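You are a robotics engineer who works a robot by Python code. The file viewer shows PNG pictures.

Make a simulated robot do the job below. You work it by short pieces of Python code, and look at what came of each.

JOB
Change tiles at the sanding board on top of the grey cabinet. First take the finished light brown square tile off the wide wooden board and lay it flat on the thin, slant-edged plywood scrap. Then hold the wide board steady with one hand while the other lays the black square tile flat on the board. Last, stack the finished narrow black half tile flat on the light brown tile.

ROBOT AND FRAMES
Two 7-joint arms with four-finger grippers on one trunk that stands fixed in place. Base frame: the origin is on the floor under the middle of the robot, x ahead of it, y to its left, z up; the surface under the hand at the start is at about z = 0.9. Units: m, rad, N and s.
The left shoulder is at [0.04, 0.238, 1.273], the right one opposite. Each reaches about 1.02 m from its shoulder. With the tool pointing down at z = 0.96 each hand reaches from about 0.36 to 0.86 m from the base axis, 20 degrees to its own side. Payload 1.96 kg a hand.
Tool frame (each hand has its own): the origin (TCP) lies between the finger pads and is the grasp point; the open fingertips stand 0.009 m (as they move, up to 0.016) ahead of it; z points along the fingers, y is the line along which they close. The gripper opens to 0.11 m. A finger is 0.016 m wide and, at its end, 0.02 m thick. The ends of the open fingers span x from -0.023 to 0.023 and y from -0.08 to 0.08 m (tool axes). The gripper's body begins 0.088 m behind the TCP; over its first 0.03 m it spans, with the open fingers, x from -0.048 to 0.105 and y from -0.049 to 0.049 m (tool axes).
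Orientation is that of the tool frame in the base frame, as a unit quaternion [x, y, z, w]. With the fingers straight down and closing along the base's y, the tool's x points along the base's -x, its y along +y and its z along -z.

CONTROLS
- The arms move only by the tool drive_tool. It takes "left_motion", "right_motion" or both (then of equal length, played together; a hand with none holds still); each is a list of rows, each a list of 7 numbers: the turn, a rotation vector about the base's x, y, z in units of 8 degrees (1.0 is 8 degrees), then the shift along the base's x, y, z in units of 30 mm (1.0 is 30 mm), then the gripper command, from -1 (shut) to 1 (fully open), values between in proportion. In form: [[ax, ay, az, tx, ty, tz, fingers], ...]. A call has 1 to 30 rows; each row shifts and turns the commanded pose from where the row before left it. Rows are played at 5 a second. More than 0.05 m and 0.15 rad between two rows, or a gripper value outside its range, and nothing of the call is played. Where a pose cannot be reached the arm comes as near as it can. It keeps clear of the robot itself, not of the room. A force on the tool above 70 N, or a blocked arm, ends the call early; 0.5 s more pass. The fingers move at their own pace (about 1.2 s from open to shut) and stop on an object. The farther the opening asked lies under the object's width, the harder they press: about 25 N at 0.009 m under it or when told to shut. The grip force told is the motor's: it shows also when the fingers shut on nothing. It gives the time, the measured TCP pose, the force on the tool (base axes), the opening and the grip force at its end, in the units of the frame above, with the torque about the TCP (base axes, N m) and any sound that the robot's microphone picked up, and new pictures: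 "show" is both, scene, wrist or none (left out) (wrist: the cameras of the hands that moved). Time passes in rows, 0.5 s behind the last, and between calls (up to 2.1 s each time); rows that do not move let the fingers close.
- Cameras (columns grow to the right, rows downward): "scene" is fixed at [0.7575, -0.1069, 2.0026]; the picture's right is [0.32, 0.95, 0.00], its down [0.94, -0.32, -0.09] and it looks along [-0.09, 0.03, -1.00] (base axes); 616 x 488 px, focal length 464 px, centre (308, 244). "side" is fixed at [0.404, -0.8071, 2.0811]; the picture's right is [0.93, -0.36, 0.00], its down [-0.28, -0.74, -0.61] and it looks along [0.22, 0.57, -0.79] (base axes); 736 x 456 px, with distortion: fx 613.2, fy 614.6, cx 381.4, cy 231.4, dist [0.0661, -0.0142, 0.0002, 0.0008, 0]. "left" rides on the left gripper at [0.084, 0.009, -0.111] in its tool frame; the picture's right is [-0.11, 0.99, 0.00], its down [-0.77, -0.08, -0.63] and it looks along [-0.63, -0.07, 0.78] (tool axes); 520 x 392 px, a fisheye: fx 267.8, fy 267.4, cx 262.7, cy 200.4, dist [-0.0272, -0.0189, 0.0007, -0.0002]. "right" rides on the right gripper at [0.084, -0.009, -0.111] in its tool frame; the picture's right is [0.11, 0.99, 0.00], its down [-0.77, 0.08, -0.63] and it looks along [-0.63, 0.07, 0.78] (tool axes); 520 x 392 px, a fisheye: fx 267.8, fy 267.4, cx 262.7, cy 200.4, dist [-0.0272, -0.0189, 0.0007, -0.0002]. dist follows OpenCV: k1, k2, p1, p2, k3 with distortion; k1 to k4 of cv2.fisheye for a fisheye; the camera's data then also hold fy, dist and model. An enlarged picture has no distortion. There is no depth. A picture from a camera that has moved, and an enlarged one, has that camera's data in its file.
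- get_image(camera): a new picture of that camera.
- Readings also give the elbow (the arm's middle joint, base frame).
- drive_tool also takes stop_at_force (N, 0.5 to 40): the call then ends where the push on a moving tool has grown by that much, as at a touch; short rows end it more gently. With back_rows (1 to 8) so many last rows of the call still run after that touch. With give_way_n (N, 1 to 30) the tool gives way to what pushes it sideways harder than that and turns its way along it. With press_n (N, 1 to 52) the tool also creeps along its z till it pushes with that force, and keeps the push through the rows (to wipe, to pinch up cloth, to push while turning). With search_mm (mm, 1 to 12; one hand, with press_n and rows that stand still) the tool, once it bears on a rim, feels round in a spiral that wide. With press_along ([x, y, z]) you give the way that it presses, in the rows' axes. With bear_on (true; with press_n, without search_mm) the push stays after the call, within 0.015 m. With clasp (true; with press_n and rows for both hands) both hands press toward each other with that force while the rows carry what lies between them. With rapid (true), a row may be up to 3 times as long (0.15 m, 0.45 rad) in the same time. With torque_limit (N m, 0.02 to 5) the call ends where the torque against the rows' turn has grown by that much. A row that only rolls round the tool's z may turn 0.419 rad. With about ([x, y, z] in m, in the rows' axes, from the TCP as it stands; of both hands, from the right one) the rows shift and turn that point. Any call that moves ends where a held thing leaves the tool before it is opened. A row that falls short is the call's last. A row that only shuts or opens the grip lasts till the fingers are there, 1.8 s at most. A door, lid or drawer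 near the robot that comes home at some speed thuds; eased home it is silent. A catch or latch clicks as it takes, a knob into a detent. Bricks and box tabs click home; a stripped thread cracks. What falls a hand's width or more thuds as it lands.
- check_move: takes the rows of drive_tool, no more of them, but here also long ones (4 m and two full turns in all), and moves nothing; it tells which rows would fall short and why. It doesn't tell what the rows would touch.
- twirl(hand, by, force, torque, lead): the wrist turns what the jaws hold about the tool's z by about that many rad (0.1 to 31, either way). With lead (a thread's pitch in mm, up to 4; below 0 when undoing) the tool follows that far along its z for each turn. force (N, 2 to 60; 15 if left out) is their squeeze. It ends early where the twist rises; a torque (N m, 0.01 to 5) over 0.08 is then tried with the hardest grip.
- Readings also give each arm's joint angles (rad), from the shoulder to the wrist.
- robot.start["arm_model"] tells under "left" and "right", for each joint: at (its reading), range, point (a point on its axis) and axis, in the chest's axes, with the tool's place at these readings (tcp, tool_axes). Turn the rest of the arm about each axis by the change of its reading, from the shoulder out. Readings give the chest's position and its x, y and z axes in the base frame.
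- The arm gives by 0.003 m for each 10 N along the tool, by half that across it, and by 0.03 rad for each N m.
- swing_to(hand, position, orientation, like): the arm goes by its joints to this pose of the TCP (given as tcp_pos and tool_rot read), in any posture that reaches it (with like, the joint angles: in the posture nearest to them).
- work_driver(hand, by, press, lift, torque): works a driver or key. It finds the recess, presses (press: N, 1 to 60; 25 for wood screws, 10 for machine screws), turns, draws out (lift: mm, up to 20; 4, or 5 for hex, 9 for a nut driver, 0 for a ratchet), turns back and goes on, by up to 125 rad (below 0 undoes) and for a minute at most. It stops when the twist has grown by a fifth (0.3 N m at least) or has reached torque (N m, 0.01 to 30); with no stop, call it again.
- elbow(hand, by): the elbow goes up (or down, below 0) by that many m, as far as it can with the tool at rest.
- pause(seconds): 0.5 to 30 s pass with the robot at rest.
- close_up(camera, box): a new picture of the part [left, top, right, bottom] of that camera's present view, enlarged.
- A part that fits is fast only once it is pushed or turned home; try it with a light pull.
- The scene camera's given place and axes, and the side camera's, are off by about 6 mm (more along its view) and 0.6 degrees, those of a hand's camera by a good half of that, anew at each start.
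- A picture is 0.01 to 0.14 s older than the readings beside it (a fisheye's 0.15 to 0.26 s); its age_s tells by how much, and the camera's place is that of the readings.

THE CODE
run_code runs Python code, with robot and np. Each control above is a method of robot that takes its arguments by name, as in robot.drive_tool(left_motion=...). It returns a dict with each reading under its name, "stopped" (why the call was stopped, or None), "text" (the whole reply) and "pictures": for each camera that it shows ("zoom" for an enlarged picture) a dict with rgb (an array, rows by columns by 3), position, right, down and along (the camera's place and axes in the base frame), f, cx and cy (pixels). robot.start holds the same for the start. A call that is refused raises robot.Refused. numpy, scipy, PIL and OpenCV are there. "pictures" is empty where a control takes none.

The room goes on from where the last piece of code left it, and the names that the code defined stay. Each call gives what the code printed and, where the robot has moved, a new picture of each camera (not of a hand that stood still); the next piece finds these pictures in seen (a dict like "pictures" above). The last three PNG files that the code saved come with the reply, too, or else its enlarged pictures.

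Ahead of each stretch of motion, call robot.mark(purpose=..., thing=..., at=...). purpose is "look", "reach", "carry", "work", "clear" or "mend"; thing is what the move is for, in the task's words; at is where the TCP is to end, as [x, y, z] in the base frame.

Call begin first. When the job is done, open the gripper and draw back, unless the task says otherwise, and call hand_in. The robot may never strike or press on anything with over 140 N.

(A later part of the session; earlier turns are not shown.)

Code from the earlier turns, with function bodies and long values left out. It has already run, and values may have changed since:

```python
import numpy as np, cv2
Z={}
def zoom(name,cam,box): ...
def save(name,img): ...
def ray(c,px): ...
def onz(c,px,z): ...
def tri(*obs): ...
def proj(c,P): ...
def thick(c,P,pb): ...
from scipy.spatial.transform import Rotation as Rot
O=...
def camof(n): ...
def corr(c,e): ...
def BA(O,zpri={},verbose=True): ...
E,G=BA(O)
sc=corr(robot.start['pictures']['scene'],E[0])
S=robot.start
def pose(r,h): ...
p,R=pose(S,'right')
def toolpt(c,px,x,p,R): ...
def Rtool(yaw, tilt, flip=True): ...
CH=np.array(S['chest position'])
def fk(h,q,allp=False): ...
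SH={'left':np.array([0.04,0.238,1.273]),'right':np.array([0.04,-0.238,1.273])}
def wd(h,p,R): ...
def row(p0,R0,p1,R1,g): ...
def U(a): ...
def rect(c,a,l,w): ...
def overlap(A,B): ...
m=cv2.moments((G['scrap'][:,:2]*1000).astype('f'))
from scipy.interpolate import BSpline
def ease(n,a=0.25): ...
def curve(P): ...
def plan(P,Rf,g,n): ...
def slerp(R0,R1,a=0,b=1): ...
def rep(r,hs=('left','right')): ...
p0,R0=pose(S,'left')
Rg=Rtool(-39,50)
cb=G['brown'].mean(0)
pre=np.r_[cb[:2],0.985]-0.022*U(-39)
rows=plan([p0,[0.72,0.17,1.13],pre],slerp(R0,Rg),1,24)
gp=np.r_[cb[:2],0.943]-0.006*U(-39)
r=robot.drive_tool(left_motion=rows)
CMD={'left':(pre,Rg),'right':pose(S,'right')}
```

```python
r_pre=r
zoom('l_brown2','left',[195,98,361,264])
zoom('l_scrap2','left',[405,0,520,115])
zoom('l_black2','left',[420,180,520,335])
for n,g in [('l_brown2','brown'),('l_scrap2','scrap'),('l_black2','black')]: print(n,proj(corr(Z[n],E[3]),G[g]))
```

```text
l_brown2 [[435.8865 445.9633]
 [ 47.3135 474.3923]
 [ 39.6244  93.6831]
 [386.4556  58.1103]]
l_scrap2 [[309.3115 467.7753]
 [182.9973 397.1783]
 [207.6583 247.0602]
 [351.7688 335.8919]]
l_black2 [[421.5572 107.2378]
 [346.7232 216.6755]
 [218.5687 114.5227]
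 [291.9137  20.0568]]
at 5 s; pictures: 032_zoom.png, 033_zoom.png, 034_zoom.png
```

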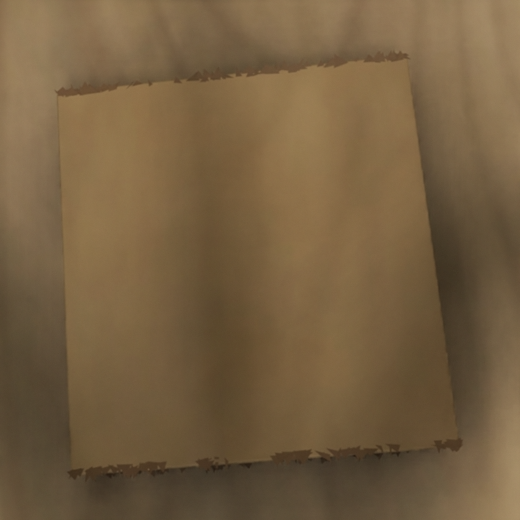

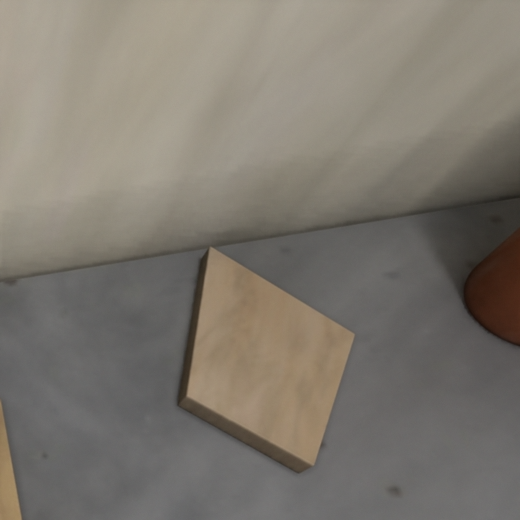

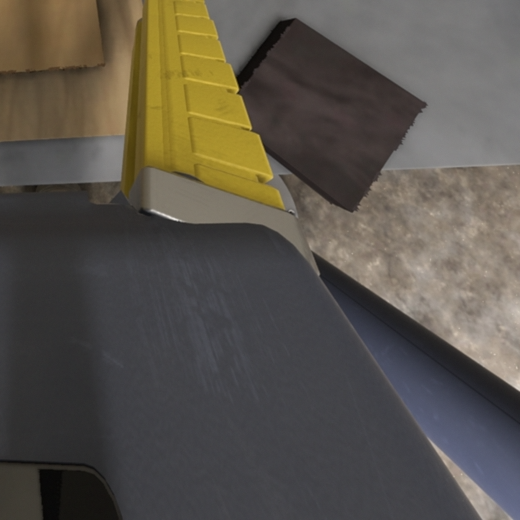

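```python
zoom('sc_f2','scene',[360,262,463,344])
zoom('si_f2','side',[350,125,490,212])
zoom('l_f2','left',[90,20,440,370])
```

```text
at 5 s; pictures: 035_zoom.png, 036_zoom.png, 037_zoom.png
```

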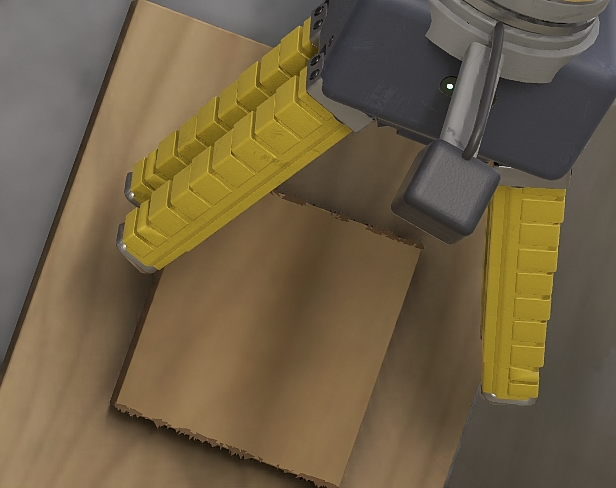

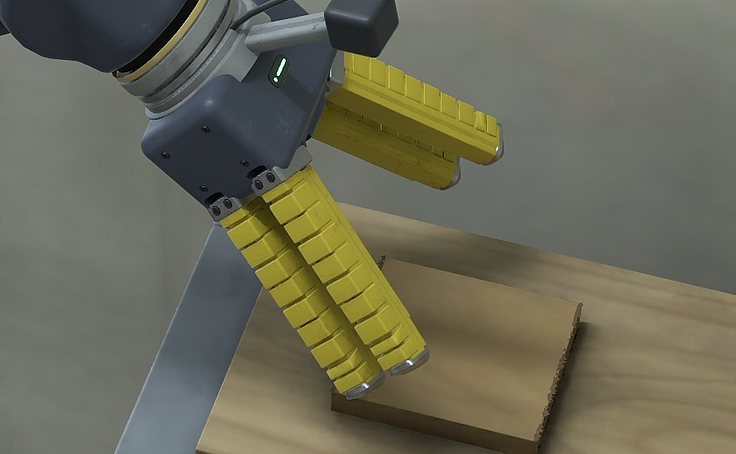

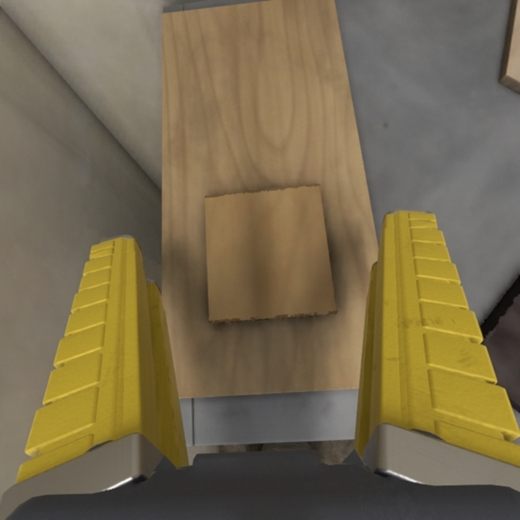

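```python
O+=[('brown',0,'l_brown2',(459,445)),('brown',1,'l_brown2',(71,473)),('brown',2,'l_brown2',(58,92)),('brown',3,'l_brown2',(407,56)),
    ('scrap',0,'l_scrap2',(313,465)),('scrap',1,'l_scrap2',(186,397)),('scrap',2,'l_scrap2',(210,247)),('scrap',3,'l_scrap2',(355,335)),
    ('black',0,'l_black2',(425,104)),('black',1,'l_black2',(353,212)),('black',3,'l_black2',(296,18)),
    ('board',2,'l_f2',(163,13))]
E,G=BA(O)
p,R=pose(r_pre,'left')
# fingertip cap centres (upper pair) seen by fixed cameras
for a,b in [((134,258),(410,366)),((510,401),(500,143))]:
    q,e=tri((corr(Z['sc_f2'],E[0]),a),(corr(Z['si_f2'],E[1]),b));print(R.inv().apply(q-p),e)
for px in [(134,239),(384,215),(90,249),(436,215),(138,435),(381,425)]: print(px,toolpt(corr(Z['l_f2'],E[3]),px,0.023,p,R))
print('tile in tool',R.inv().apply(G['brown']-p))
```

```text
rms 0.6493284791801568 sd xy 0.0015326561813476924 sd z [0.0036 0.0038 0.0037 0.004  0.0037 0.0036]
[[-0.0002  0.     -0.0043  0.1626  0.4021 -0.4043]
 [ 0.     -0.0007 -0.0007 -0.1682 -0.0676  0.0125]
 [-0.001  -0.0023 -0.005  -0.021   0.0034 -0.058 ]
 [-0.0032  0.0017  0.0061  0.1825  0.1333  0.1008]]
black [ 0.693  -0.0113  0.9141] sides [0.0986, 0.0992, 0.0992, 0.0993] ang [95.2, 5.5, -84.8, -174.8]
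[[ 0.648  -0.065   0.9141]
 [ 0.6392  0.0332  0.9141]
 [ 0.7379  0.0428  0.9141]
 [ 0.7469 -0.056   0.9141]]
board [0.957  0.0405 0.918 ] sides [0.1741, 0.3708, 0.1718, 0.3611] ang [51.3, -39.1, -131.9, 141.3]
[[ 0.7603  0.0875  0.918 ]
 [ 0.8691  0.2235  0.918 ]
 [ 1.1566 -0.0105  0.918 ]
 [ 1.0419 -0.1384  0.918 ]]
brown [0.8945 0.0906 0.9327] sides [0.0905, 0.0979, 0.09, 0.0976] ang [51.2, -39.0, -129.0, 141.3]
[[0.8281 0.086  0.9327]
 [0.8849 0.1565 0.9327]
 [0.9609 0.0949 0.9327]
 [0.9043 0.025  0.9327]]
cab [0.8407 0.2526 0.9015] sides [0.0] ang [0.0]
[[0.8407 0.2526 0.9015]]
half [ 0.5819 -0.2258  0.9144] sides [0.1, 0.0489, 0.1, 0.0496] ang [48.6, -40.5, -131.0, 139.5]
[[ 0.5301 -0.2474  0.9144]
 [ 0.5962 -0.1723  0.9144]
 [ 0.6334 -0.2041  0.9144]
 [ 0.5678 -0.2796  0.9144]]
scrap [ 0.8503 -0.2448  0.9086] sides [0.0961, 0.153, 0.131, 0.1217] ang [4.5, -59.6, 175.4, 110.6]
[[ 0.7724 -0.1871  0.9086]
 [ 0.8682 -0.1796  0.9086]
 [ 0.9457 -0.3116  0.9086]
 [ 0.8151 -0.3011  0.9086]]
[0.0147 0.0715 0.0063] [0.0019167076968559656, 0.001916707696856213]
[ 0.0189 -0.0737  0.0067] [0.00014221294883527344, 0.00014221294883499193]
(134, 239) [ 0.023  -0.058  -0.0027]
(384, 215) [ 0.023   0.0584 -0.0035]
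(90, 249) [ 0.023  -0.0773 -0.0081]
(436, 215) [ 0.023   0.0783 -0.008 ]
(138, 435) [ 0.023  -0.0249 -0.0871]
(381, 425) [ 0.023   0.0241 -0.0874]
tile in tool [[-0.0568  0.0491  0.0116]
 [-0.0568 -0.0414  0.0119]
 [ 0.0065 -0.0408  0.0866]
 [ 0.0064  0.0492  0.086 ]]
at 5 s; pictures: none, as the robot has not moved
```

```python
cb=G['brown'].mean(0)
gp=np.r_[cb[:2],0.9435]-0.005*U(-39)
p,R=pose(r,'left');Rg=Rtool(-38.9,50)
rows=plan([p,gp+[0,0,0.02]-0.004*U(-39),gp],slerp(R,Rg),1,8)
robot.mark(purpose='reach',thing='light brown square tile',at=gp.tolist())
r=robot.drive_tool(left_motion=rows,stop_at_force=4);rep(r,['left']);print(gp,np.degrees((pose(r,'left')[1]*Rg.inv()).as_rotvec()))
zoom('si_g','side',[376,145,499,221]);zoom('sc_g','scene',[360,268,463,350])
```

```text
len 0.044 max step 0.007 m 0.001 rad
stopped: None t 7.6
left [0.8902 0.0935 0.9446] F [-0.5, -0.2, -0.3] T [0.02, 0.02, -0.01] w 0.11 g 0.0 q [1.0, 0.183, -0.606, 0.901, -2.491, 1.073, -0.721] el [0.4211, 0.3019, 1.0627]
[0.8907 0.0937 0.9435] [-0.3885 -0.1095 -0.2012]
at 8 s; pictures: scene, left, side, 039_zoom.png, 040_zoom.png
```

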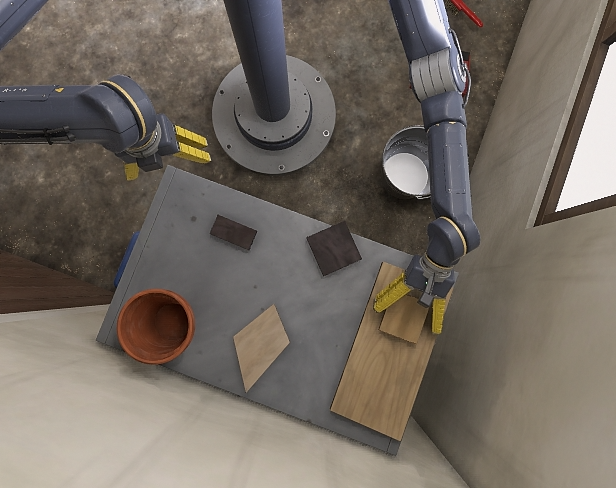

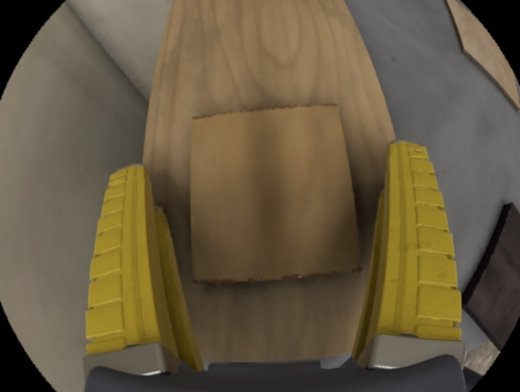

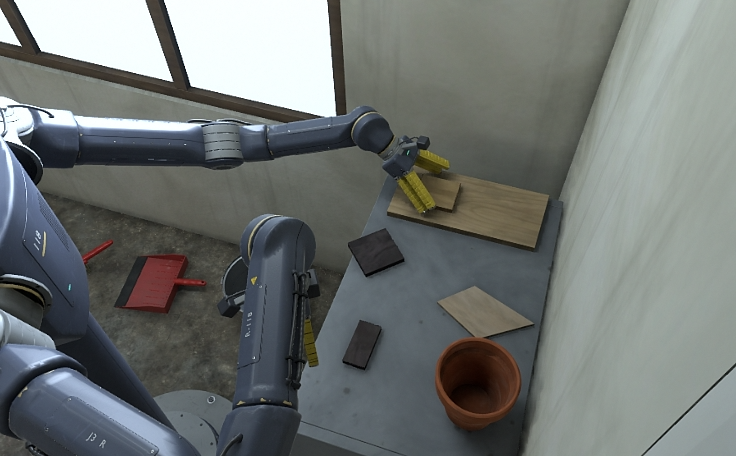

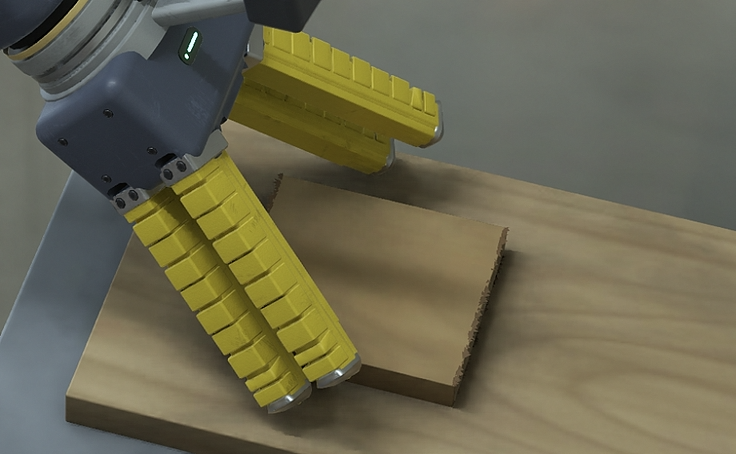

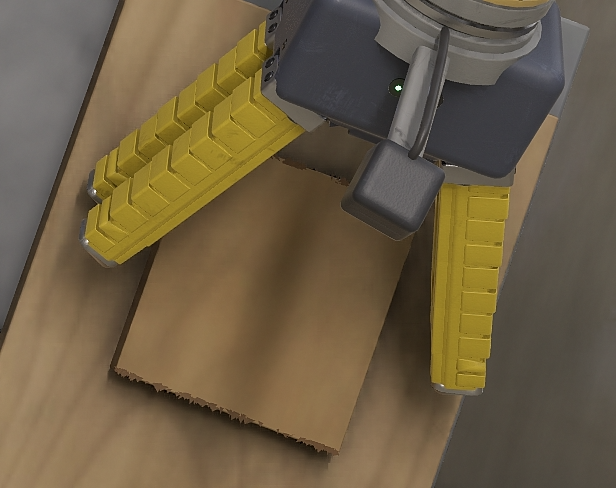

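```python
def advance(h,rows):
    p,R=CMD[h]
    for a in rows: p=p+np.array(a[3:6])*0.03;R=Rot.from_rotvec(np.radians(np.array(a[:3])*8))*R
    CMD[h]=(p,R)
advance('left',rows);print(CMD['left'][0])
zoom('l_brown3','left',[170,90,380,300])
print(proj(corr(Z['l_brown3'],E[3]),G['brown']))
```

```text
[0.8901 0.0931 0.9449]
[[453.5411 428.1994]
 [ 68.4743 454.8763]
 [ 63.5995  82.9969]
 [396.3447  47.6008]]
at 8 s; pictures: 042_zoom.png
```

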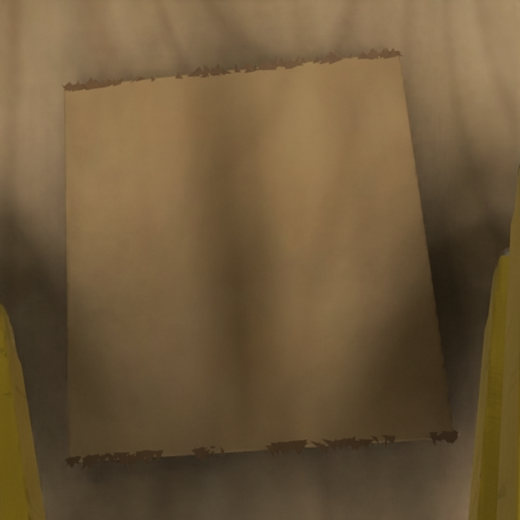

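```python
p,R=pose(r,'left')
for a,b in [((100,251),(340,376)),((458,390),(440,123)),((268,75),(169,174)),((270,58),(178,168))]:
    q,e=tri((corr(Z['sc_g'],E[0]),a),(corr(Z['si_g'],E[1]),b));print(q,R.inv().apply(q-p),e)
img=cv2.resize(Z['si_g']['rgb'],None,fx=2,fy=2,interpolation=cv2.INTER_CUBIC)
c=corr(Z['si_g'],E[1])
for sy in (1,-1):
  for x0,x1 in [(-0.023,-0.007),(0.007,0.023)]:
    P=np.array([[x0,sy*0.0615,0.009],[x1,sy*0.0615,0.009],[x1,sy*0.08,0.002],[x0,sy*0.08,0.002]])
    cv2.polylines(img,[np.round(proj(c,R.apply(P)+p)*2).astype(np.int32)],True,(255,0,0),1)
cv2.polylines(img,[np.round(proj(c,G['brown'])*2).astype(np.int32)],True,(0,255,0),1)
save('ov',img[100:900,300:1200])
```

```text
[0.8571 0.0317 0.9511] [0.0132 0.0689 0.0062] [0.0014274191461460023, 0.0014274191461456798]
[0.9497 0.1416 0.9551] [ 0.0185 -0.0748  0.0053] [0.00014082820003667607, 0.00014082820003656824]
[0.8101 0.101  1.0176] [ 0.0134  0.045  -0.0979] [0.0021216407105351886, 0.002121640710534904]
[0.8085 0.1003 1.0231] [ 0.017   0.0465 -0.1021] [0.002551161651915071, 0.0025511616519150733]
at 8 s; pictures: ov.png
```

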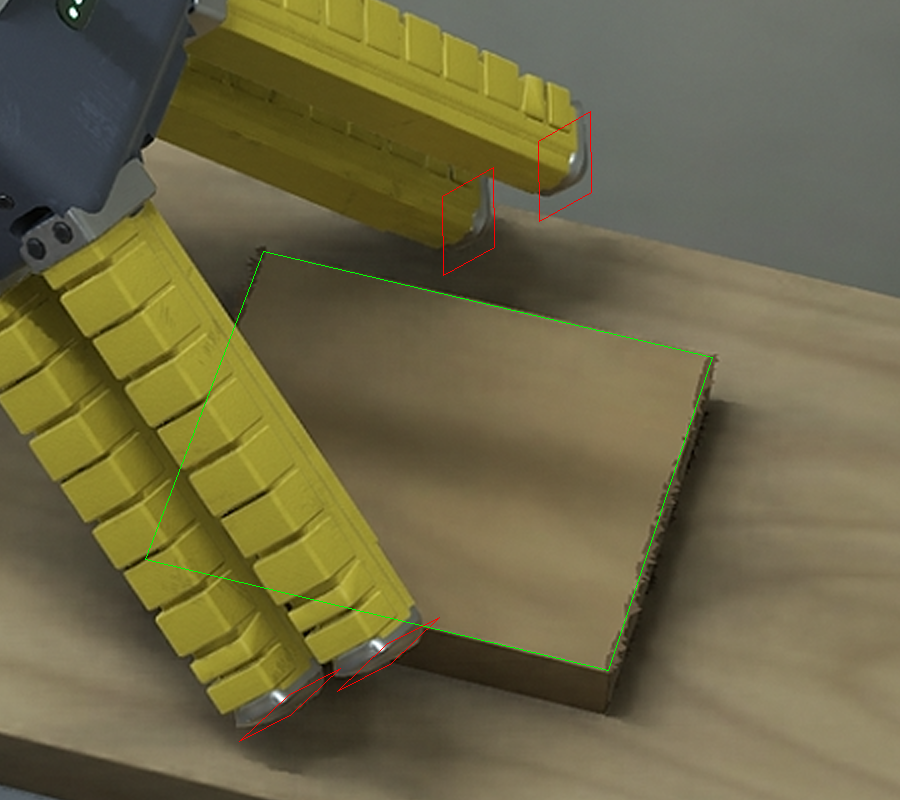

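```python
def go(left=None,right=None,**kw):
    a={}
    if left is not None:a['left_motion']=left
    if right is not None:a['right_motion']=right
    r=robot.drive_tool(**a,**kw)
    for h,rows in (('left',left),('right',right)):
        if rows is None: continue
        if r['stopped'] is None and 'press_n' not in kw: advance(h,rows)
        else: CMD[h]=pose(r,h)
    rep(r,[h for h,x in (('left',left),('right',right)) if x is not None])
    for l in r['text'].split('\n'):
        if not any(l.startswith(k) for k in ('left_','right_','chest','clock')): print('  |',l)
    return r
r=go(left=[[0,0,0,0,0,-0.05,0.3]]+[[0,0,0,0,0,0,0.3]]*4)
zoom('si_g','side',[376,145,499,221])
```

```text
stopped: None t 8.7
left [0.8894 0.094  0.9417] F [-0.9, -1.2, -0.1] T [0.02, 0.03, 0.0] w 0.091 g 22.6 q [0.998, 0.182, -0.606, 0.897, -2.489, 1.07, -0.723] el [0.4229, 0.299, 1.0586]
  | left joints allow a turn about the tool's z of: [2.443, -4.014]
at 9 s; pictures: scene, left, side, 044_zoom.png
```

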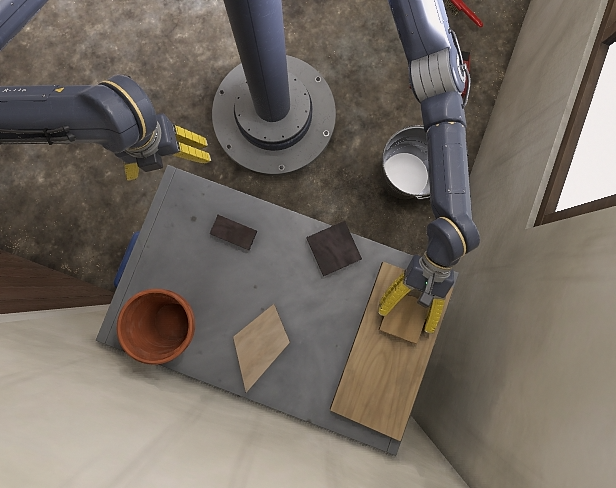

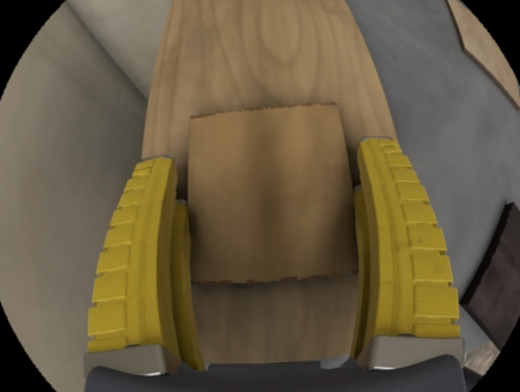

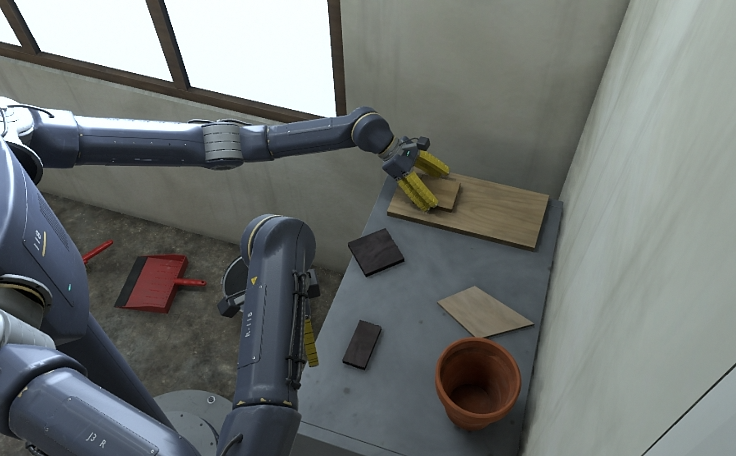

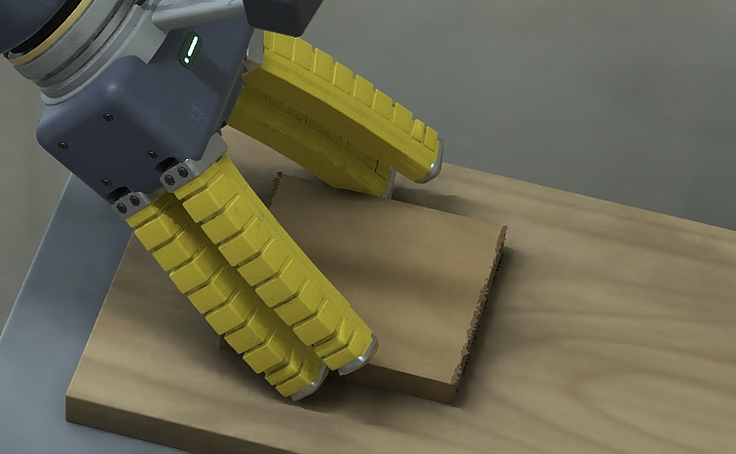

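```python
r_grip=r
place=np.array([0.842,-0.240,0.9335])-0.005*U(-39)
robot.mark(purpose='carry',thing='light brown square tile',at=place.tolist())
p,R=CMD['left']
rows=plan([p,p+[0,0,0.022],p+[-0.002,-0.012,0.035]],lambda s:R,0.3,5)
r=go(left=rows)
zoom('si_g','side',[376,135,499,221]);zoom('l_brown4','left',[170,90,380,300])
```

```text
len 0.038 max step 0.009 m 0.000 rad
stopped: None t 10.2
left [0.888  0.082  0.9774] F [-1.0, 0.6, -0.9] T [0.01, -0.01, 0.01] w 0.091 g 22.9 q [1.026, 0.194, -0.635, 0.969, -2.525, 1.129, -0.649] el [0.4272, 0.3023, 1.0691]
  | left joints allow a turn about the tool's z of: [2.618, -3.84]
at 10 s; pictures: scene, left, side, 047_zoom.png, 048_zoom.png
```

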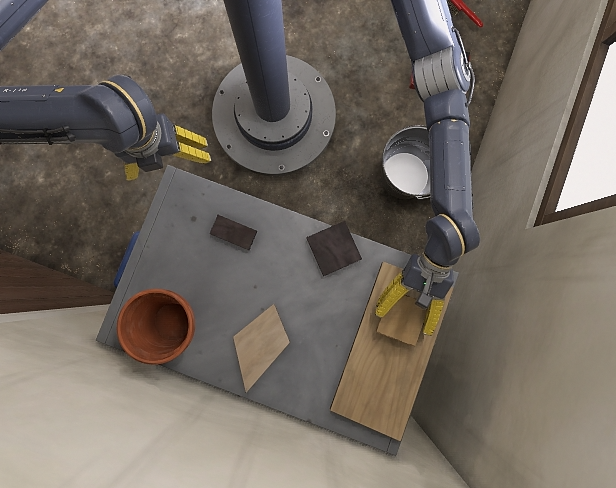

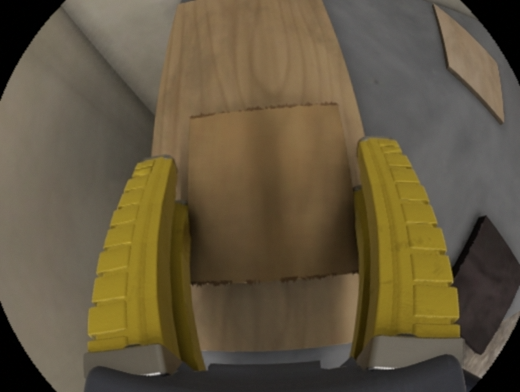

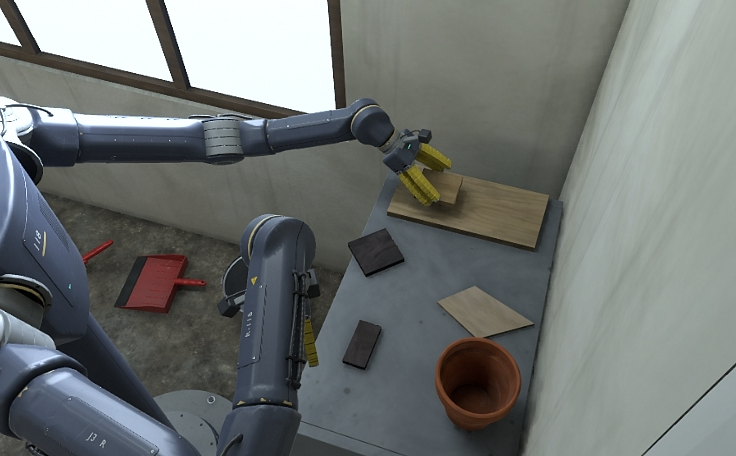

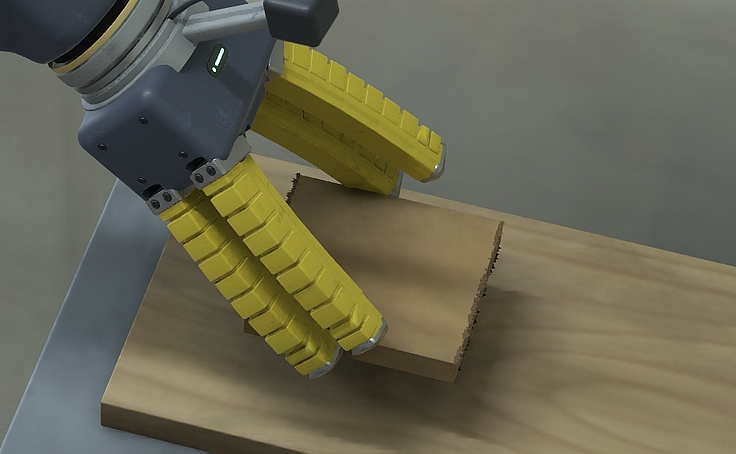

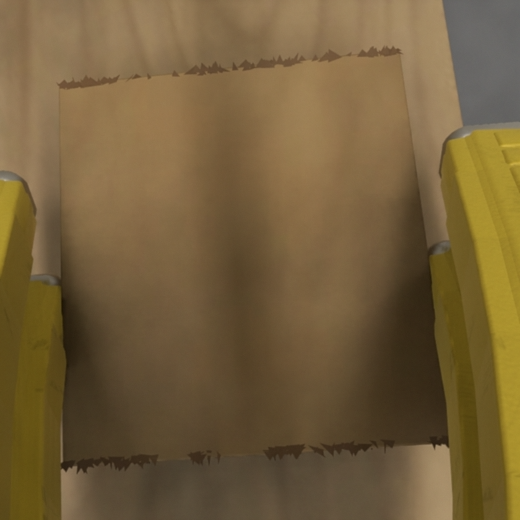

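```python
p,R=CMD['left']
Rp=Rot.from_euler('z',1,degrees=True)*R
above=place+[0,0,0.012]
rows=plan([p,[0.875,-0.06,0.995],place+[0,0,0.05],above],slerp(R,Rp),0.3,16)
c=robot.check_move(left_motion=rows+[[0,0,0,0,0,-0.016/0.03,0.3]]);print(c['text'],wd('left',place,Rp))
if c['text'].startswith('every'):
    r=go(left=rows)
    zoom('si_p','side',[410,255,560,350]);zoom('sc_p','scene',[198,280,336,399])
```

```text
len 0.342 max step 0.026 m 0.001 rad
every row is in reach 0.7796667358499905
stopped: None t 13.7
left [ 0.8353 -0.2373  0.9449] F [0.9, 0.1, -1.6] T [-0.02, -0.01, -0.02] w 0.091 g 23.1 q [1.211, -0.271, -1.23, 0.546, -2.454, 0.719, 0.012] el [0.4355, 0.0905, 1.137]
  | left joints allow a turn about the tool's z of: [3.316, -3.142]
at 14 s; pictures: scene, left, side, 052_zoom.png, 053_zoom.png
```

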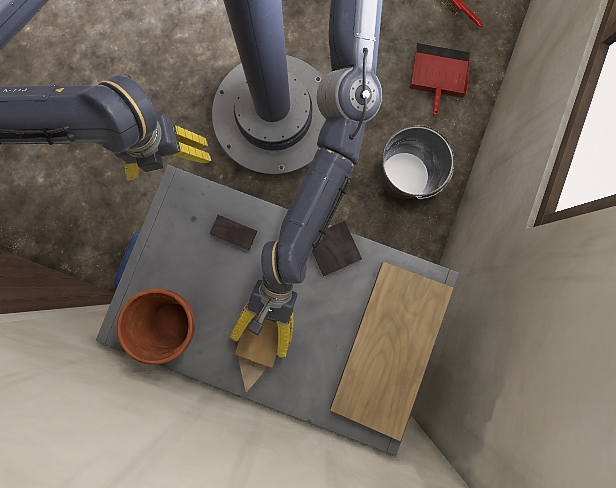

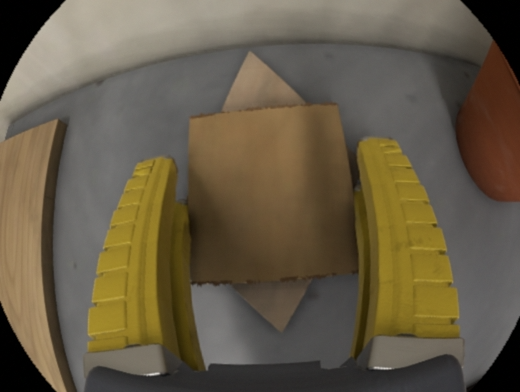

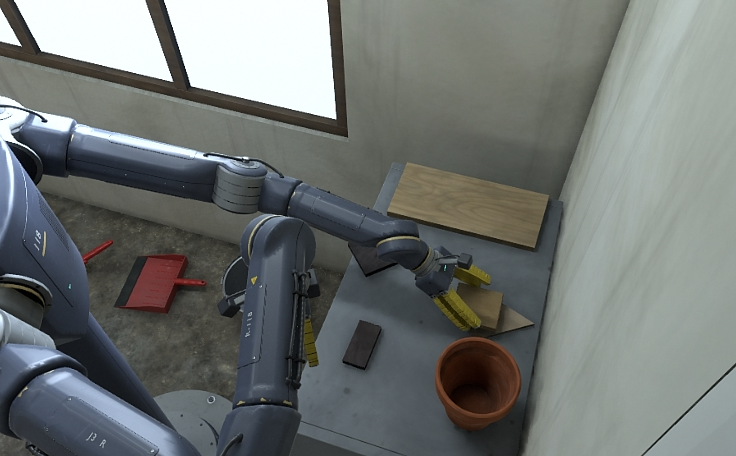

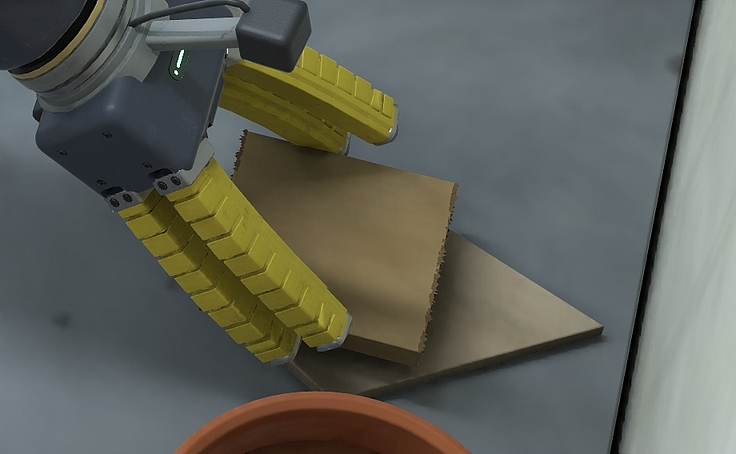

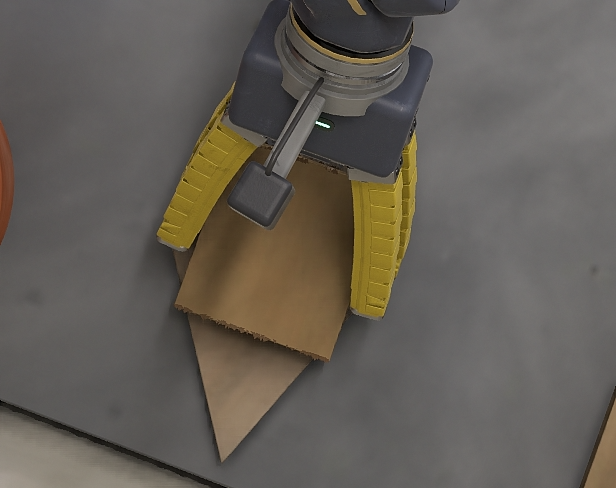

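```python
print(CMD['left'][0])
rows=[[0,0,0,0.0005/0.03,0,-d/0.03,0.3] for d in (0.003,0.003,0.003)]+[[0,0,0,0,0,-0.001/0.03,0.3]]*8
print(robot.check_move(left_motion=rows)['text'])
r=go(left=rows,stop_at_force=3)
zoom('si_p','side',[410,255,560,350])
```

```text
[ 0.8381 -0.2369  0.9455]
every row is in reach
stopped: stopped in row 9 (left hand): the force on the tool changed by as much as was asked; the commanded pose now lies on the row's line, as far along as the tool got t 16.0
left [ 0.8401 -0.2377  0.9337] F [-0.8, 0.2, 0.6] T [-0.01, 0.0, -0.03] w 0.0914 g 22.6 q [1.206, -0.305, -1.208, 0.452, -2.402, 0.67, -0.056] el [0.4298, 0.0754, 1.136]
  | left joints allow a turn about the tool's z of: [3.142, -3.142]
  | stopped in row 9 (left hand): the force on the tool changed by as much as was asked; the commanded pose now lies on the row's line, as far along as the tool got
at 16 s; pictures: scene, left, side, 057_zoom.png
```

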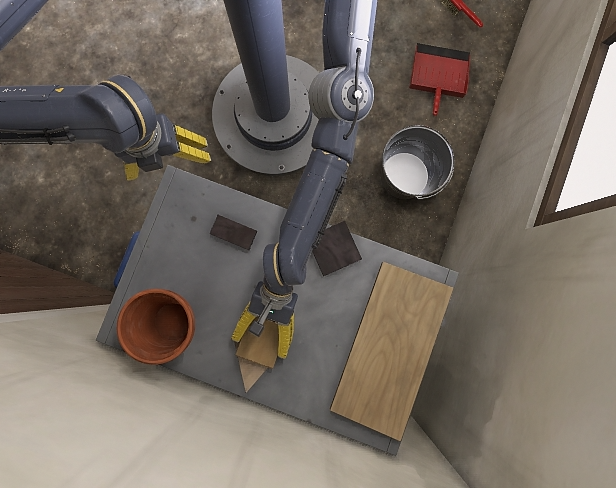

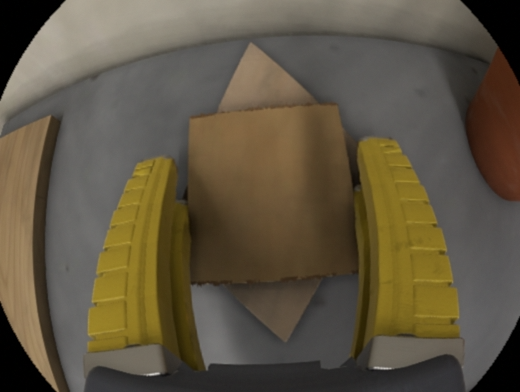

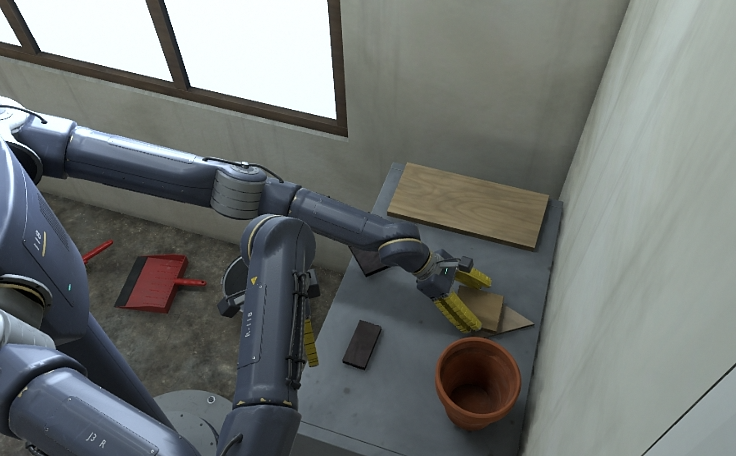

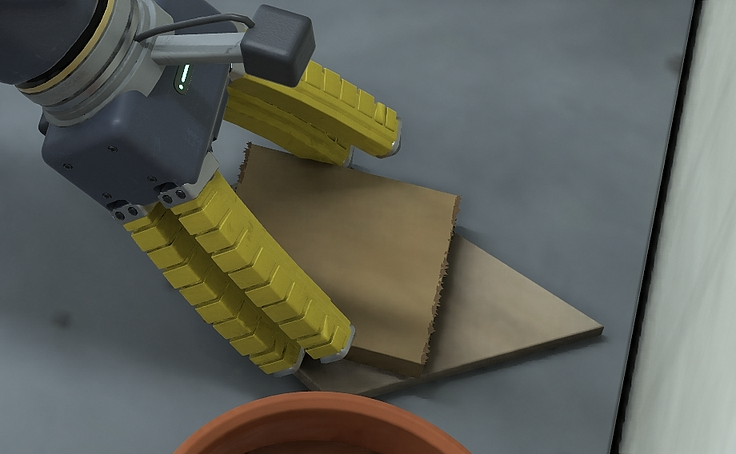

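```python
from scipy.spatial import cKDTree
def boxpts(x,y,z,d=0.006):
    g=np.meshgrid(*[np.linspace(a,b,max(2,int(abs(b-a)/d)+1)) for a,b in (x,y,z)]);return np.stack([a.ravel() for a in g],1)
def handpts(w):
    P=[]
    for z in np.linspace(-0.088,0.012,18):
        yo=np.interp(z,[-0.088,0.003],[0.05,w/2+0.025]);P+=[boxpts((-0.024,0.024),(s*yo,s*(yo-0.022)),(z,z)) for s in (1,-1)]
    P+=[boxpts((-0.036,0.036),(-0.049,0.049),(-0.14,-0.088)),boxpts((-0.062,-0.03),(-0.022,0.022),(-0.16,-0.1)),boxpts((0.03,0.105),(-0.026,0.026),(-0.15,-0.095))]
    c=boxpts((-0.055,0.055),(-0.055,0.055),(-0.28,-0.14),0.008);P.append(c[np.hypot(c[:,0],c[:,1])<np.where(c[:,2]<-0.18,0.056,0.042)])
    return np.vstack(P)
HO=handpts(0.11);HC=handpts(0.0)
def B(s,t,z=0.918): return np.r_[(G['board'][0]+s*U(-38.8)+t*U(51.2))[:2],z]
def gap(pl,Rl,pr,Rr,A=None,Bc=None): return cKDTree(Rl.apply(HO if A is None else A)+pl).query(Rr.apply(HC if Bc is None else Bc)+pr)[0].min()
for (s,t,th) in [(0.075,0.087,23),(0.085,0.087,26),(0.075,0.095,25)]:
    pl=B(s,t,0.938);Rl=Rtool(-38.8,th);print('left',s,t,th,pl,round(wd('left',pl,Rl),3))
    for (s2,t2,hd,th2) in [(0.19,0.03,14,48),(0.21,0.03,14,52),(0.21,0.03,22,52),(0.20,0.03,25,52),(0.22,0.025,14,52),(0.2,0.04,20,54),(0.19,0.035,30,52)]:
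        pr=B(s2,t2,0.943);Rr=Rtool(hd,th2);print('   right',s2,t2,hd,th2,pr,round(wd('right',pr,Rr),3),'gap',round(gap(pl,Rl,pr,Rr),3))
```

```text
left 0.075 0.087 23 [0.8733 0.1084 0.938 ] 0.778
   right 0.19 0.03 14 48 [ 0.9272 -0.0081  0.943 ] 0.768 gap 0.026
   right 0.21 0.03 14 52 [ 0.9428 -0.0207  0.943 ] 0.773 gap 0.035
   right 0.21 0.03 22 52 [ 0.9428 -0.0207  0.943 ] 0.775 gap 0.047
   right 0.2 0.03 25 52 [ 0.935  -0.0144  0.943 ] 0.771 gap 0.042
   right 0.22 0.025 14 52 [ 0.9474 -0.0308  0.943 ] 0.775 gap 0.044
   right 0.2 0.04 20 54 [ 0.9412 -0.0066  0.943 ] 0.772 gap 0.031
   right 0.19 0.035 30 52 [ 0.9303 -0.0042  0.943 ] 0.772 gap 0.037
left 0.085 0.087 26 [0.8811 0.1021 0.938 ] 0.778
   right 0.19 0.03 14 48 [ 0.9272 -0.0081  0.943 ] 0.768 gap 0.019
   right 0.21 0.03 14 52 [ 0.9428 -0.0207  0.943 ] 0.773 gap 0.03
   right 0.21 0.03 22 52 [ 0.9428 -0.0207  0.943 ] 0.775 gap 0.039
   right 0.2 0.03 25 52 [ 0.935  -0.0144  0.943 ] 0.771 gap 0.034
   right 0.22 0.025 14 52 [ 0.9474 -0.0308  0.943 ] 0.775 gap 0.038
   right 0.2 0.04 20 54 [ 0.9412 -0.0066  0.943 ] 0.772 gap 0.025
   right 0.19 0.035 30 52 [ 0.9303 -0.0042  0.943 ] 0.772 gap 0.028
left 0.075 0.095 25 [0.8783 0.1146 0.938 ] 0.776
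   right 0.19 0.03 14 48 [ 0.9272 -0.0081  0.943 ] 0.768 gap 0.03
   right 0.21 0.03 14 52 [ 0.9428 -0.0207  0.943 ] 0.773 gap 0.041
   right 0.21 0.03 22 52 [ 0.9428 -0.0207  0.943 ] 0.775 gap 0.05
   right 0.2 0.03 25 52 [ 0.935  -0.0144  0.943 ] 0.771 gap 0.045
   right 0.22 0.025 14 52 [ 0.9474 -0.0308  0.943 ] 0.775 gap 0.049
   right 0.2 0.04 20 54 [ 0.9412 -0.0066  0.943 ] 0.772 gap 0.035
   right 0.19 0.035 30 52 [ 0.9303 -0.0042  0.943 ] 0.772 gap 0.04
at 16 s; pictures: none, as the robot has not moved
```

```python
p,R=CMD['left'];R=Rp;CMD['left']=(p,R)
ck=G['black'].mean(0);Rk=Rtool(5.3,25)
gk=np.r_[ck[:2],0.920];prek=gk+[0,0,0.04]
rows=plan([p,p+[-0.004,0.003,0.065],[0.73,-0.07,1.02],prek+[0,0,0.035],prek],slerp(R,Rk,0.08,0.95),1,17)
c=robot.check_move(left_motion=rows);print(c['text'])
if c['text'].startswith('every'):
    robot.mark(purpose='clear',thing='light brown square tile',at=p.tolist())
    r=go(left=[[0,0,0,0,0,0,1]])
    if r['left_gripper_width']>0.106:
        robot.mark(purpose='reach',thing='black square tile',at=gk.tolist())
        r=go(left=rows)
```

```text
len 0.337 max step 0.024 m 0.072 rad
every row is in reach
stopped: None t 16.7
left [ 0.8401 -0.2377  0.9337] F [0.1, -0.9, -0.8] T [0.01, -0.01, 0.01] w 0.11 g 0.1 q [1.206, -0.305, -1.208, 0.452, -2.402, 0.67, -0.056] el [0.4298, 0.0754, 1.136]
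  | left joints allow a turn about the tool's z of: [3.142, -3.142]
stopped: None t 20.4
left [ 0.6919 -0.0105  0.9596] F [-0.8, 0.5, -0.4] T [-0.02, -0.02, -0.01] w 0.11 g 0.1 q [1.482, 0.208, -1.726, 1.504, -2.571, 1.604, 1.019] el [0.4802, 0.2951, 1.2292]
  | left joints allow a turn about the tool's z of: [4.538, -2.094]
at 20 s; pictures: scene, left, side
```

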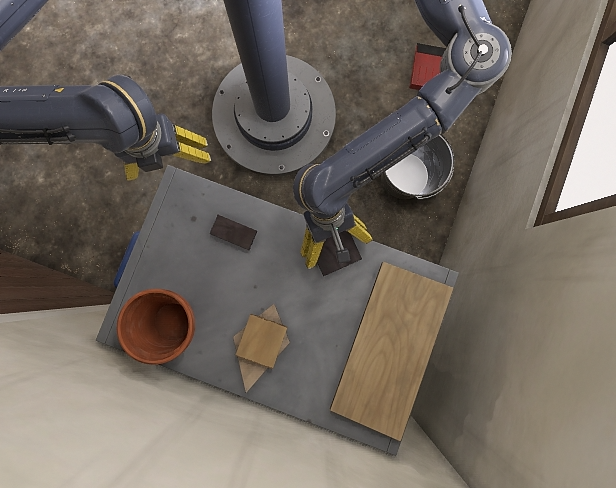

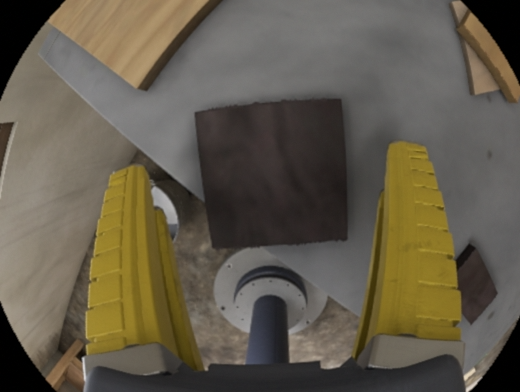

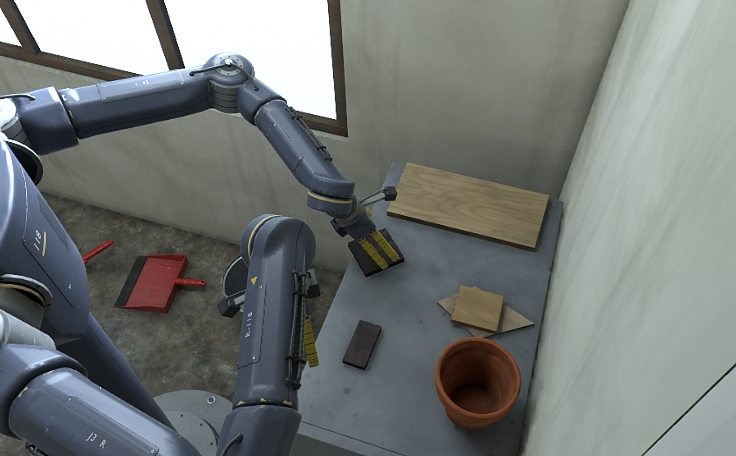

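```python
zoom('l_black3','left',[175,78,365,268]);print(proj(corr(Z['l_black3'],E[3]),G['black']))
zoom('sc_b2','scene',[198,297,326,399]);zoom('si_b2','side',[424,273,547,349])
print(CMD['left'][0],Z['l_black3']['position'],seen['left']['position'])
```

```text
[[446.4684 437.6057]
 [112.191  460.3134]
 [ 57.5765 112.7704]
 [439.4589  72.0015]]
[ 0.693  -0.0113  0.96  ] [ 0.7226 -0.0165  1.095 ] [ 0.7226 -0.0165  1.095 ]
at 20 s; pictures: 063_zoom.png, 064_zoom.png, 065_zoom.png
```

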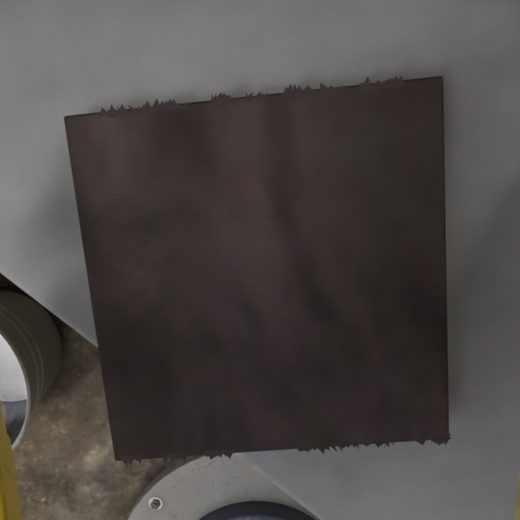

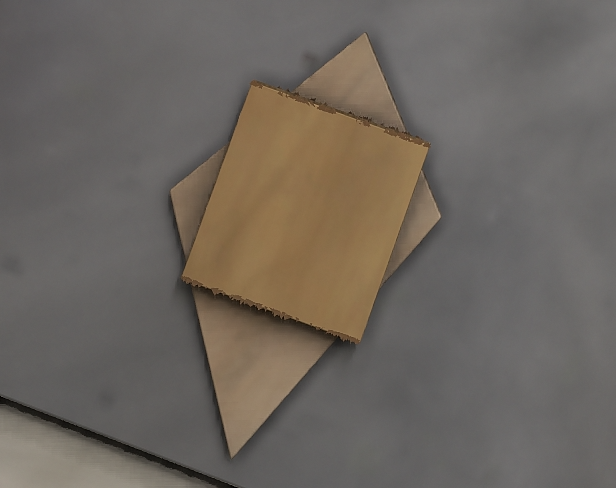

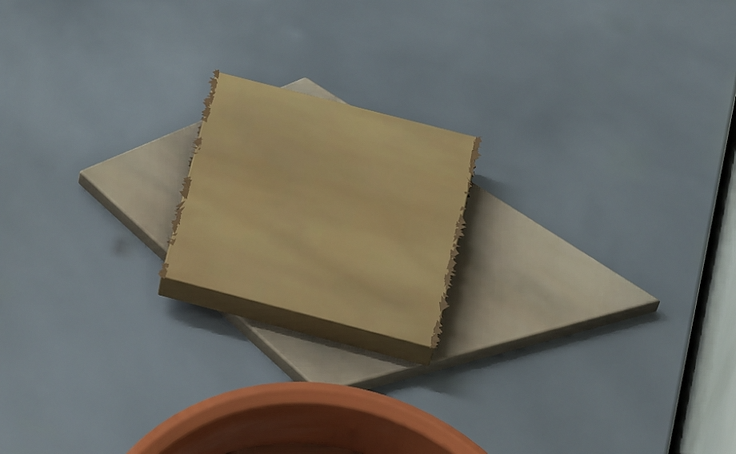

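```python
px=[(449,440),(114,460),(65,117),(443,77)]
Pk=np.array([onz(corr(Z['l_black3'],E[3]),q,0.9141) for q in px]);print(Pk,Pk.mean(0),[np.linalg.norm(Pk[i]-Pk[(i+1)%4]) for i in range(4)],[np.degrees(np.arctan2(*(Pk[(i+1)%4]-Pk[i])[[1,0]])) for i in range(4)])
p,R=pose(r,'left');print('in tool',R.inv().apply(Pk-p));print(np.degrees((R*Rk.inv()).as_rotvec()))
# for comparison: the brown tile as it sat in the shut fingers
pg,Rg_=pose(r_grip,'left')
c=corr(Z['l_brown4'],E[3]);Pb=np.array([onz(c,q,0.9327+0.0357) for q in [(448,441),(62,466),(59,86),(400,52)]]);print(Rg_.inv().apply(Pb-np.array([0.888,0.082,0.9774])))
Pb2=np.array([tri((corr(Z['sc_b2'],E[0]),a),(corr(Z['si_b2'],E[1]),b))[0] for a,b in [((252,82),(161,277)),((429,146),(217,71)),((360,340),(478,138)),((183,277),(435,347))]]);print(Pb2,Pb2.mean(0),overlap(Pb2[:,:2],G['scrap'][:,:2]),[np.degrees(np.arctan2(*(Pb2[(i+1)%4]-Pb2[i])[[1,0]])) for i in range(4)])
```

```text
[[ 0.6473 -0.0658  0.9141]
 [ 0.6393  0.0326  0.9141]
 [ 0.7369  0.0408  0.9141]
 [ 0.7457 -0.057   0.9141]] [ 0.6923 -0.0123  0.9141] [np.float64(0.09876741485539477), np.float64(0.09791726187211602), np.float64(0.09818981081574334), np.float64(0.09879713451652318)] [np.float64(94.65565908886971), np.float64(4.796087646867077), np.float64(-84.83273169033922), np.float64(-174.8679155475433)]
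in tool [[-0.0641  0.0511  0.02  ]
 [-0.0632 -0.0477  0.0208]
 [ 0.0255 -0.0468  0.0624]
 [ 0.0254  0.0514  0.0619]]
[ 0.2306 -0.0843  0.0343]
[[-0.0359  0.0446 -0.0289]
 [-0.0356 -0.0445 -0.0291]
 [ 0.027  -0.0441  0.0464]
 [ 0.0263  0.0466  0.0461]]
[[ 0.777  -0.2454  0.9237]
 [ 0.833  -0.1738  0.9244]
 [ 0.9101 -0.2339  0.9234]
 [ 0.8553 -0.3052  0.9232]] [ 0.8439 -0.2396  0.9237] 0.9468956273936667 [np.float64(51.96794919924778), np.float64(-37.9308506766468), np.float64(-127.55808384524265), np.float64(142.5884321890369)]
at 20 s; pictures: none, as the robot has not moved
```

```python
gk=np.array([0.6935,-0.012,0.9205]);Rk=Rtool(5.1,25)
p,R=CMD['left']
rows=plan([p,gk+[0,0,0.025],gk],slerp(R,Rk),1,8)
robot.mark(purpose='reach',thing='black square tile',at=gk.tolist())
r=go(left=rows,stop_at_force=4)
zoom('si_k','side',[315,205,438,290]);zoom('l_k','left',[150,60,400,310])
```

```text
len 0.040 max step 0.006 m 0.001 rad
stopped: None t 22.6
left [ 0.6931 -0.0107  0.9209] F [0.2, 0.1, -0.3] T [0.01, 0.01, 0.02] w 0.11 g 0.0 q [1.424, 0.195, -1.742, 1.466, -2.604, 1.559, 1.038] el [0.4752, 0.291, 1.2035]
  | left joints allow a turn about the tool's z of: [4.538, -2.094]
at 23 s; pictures: scene, left, side, 067_zoom.png, 068_zoom.png
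```

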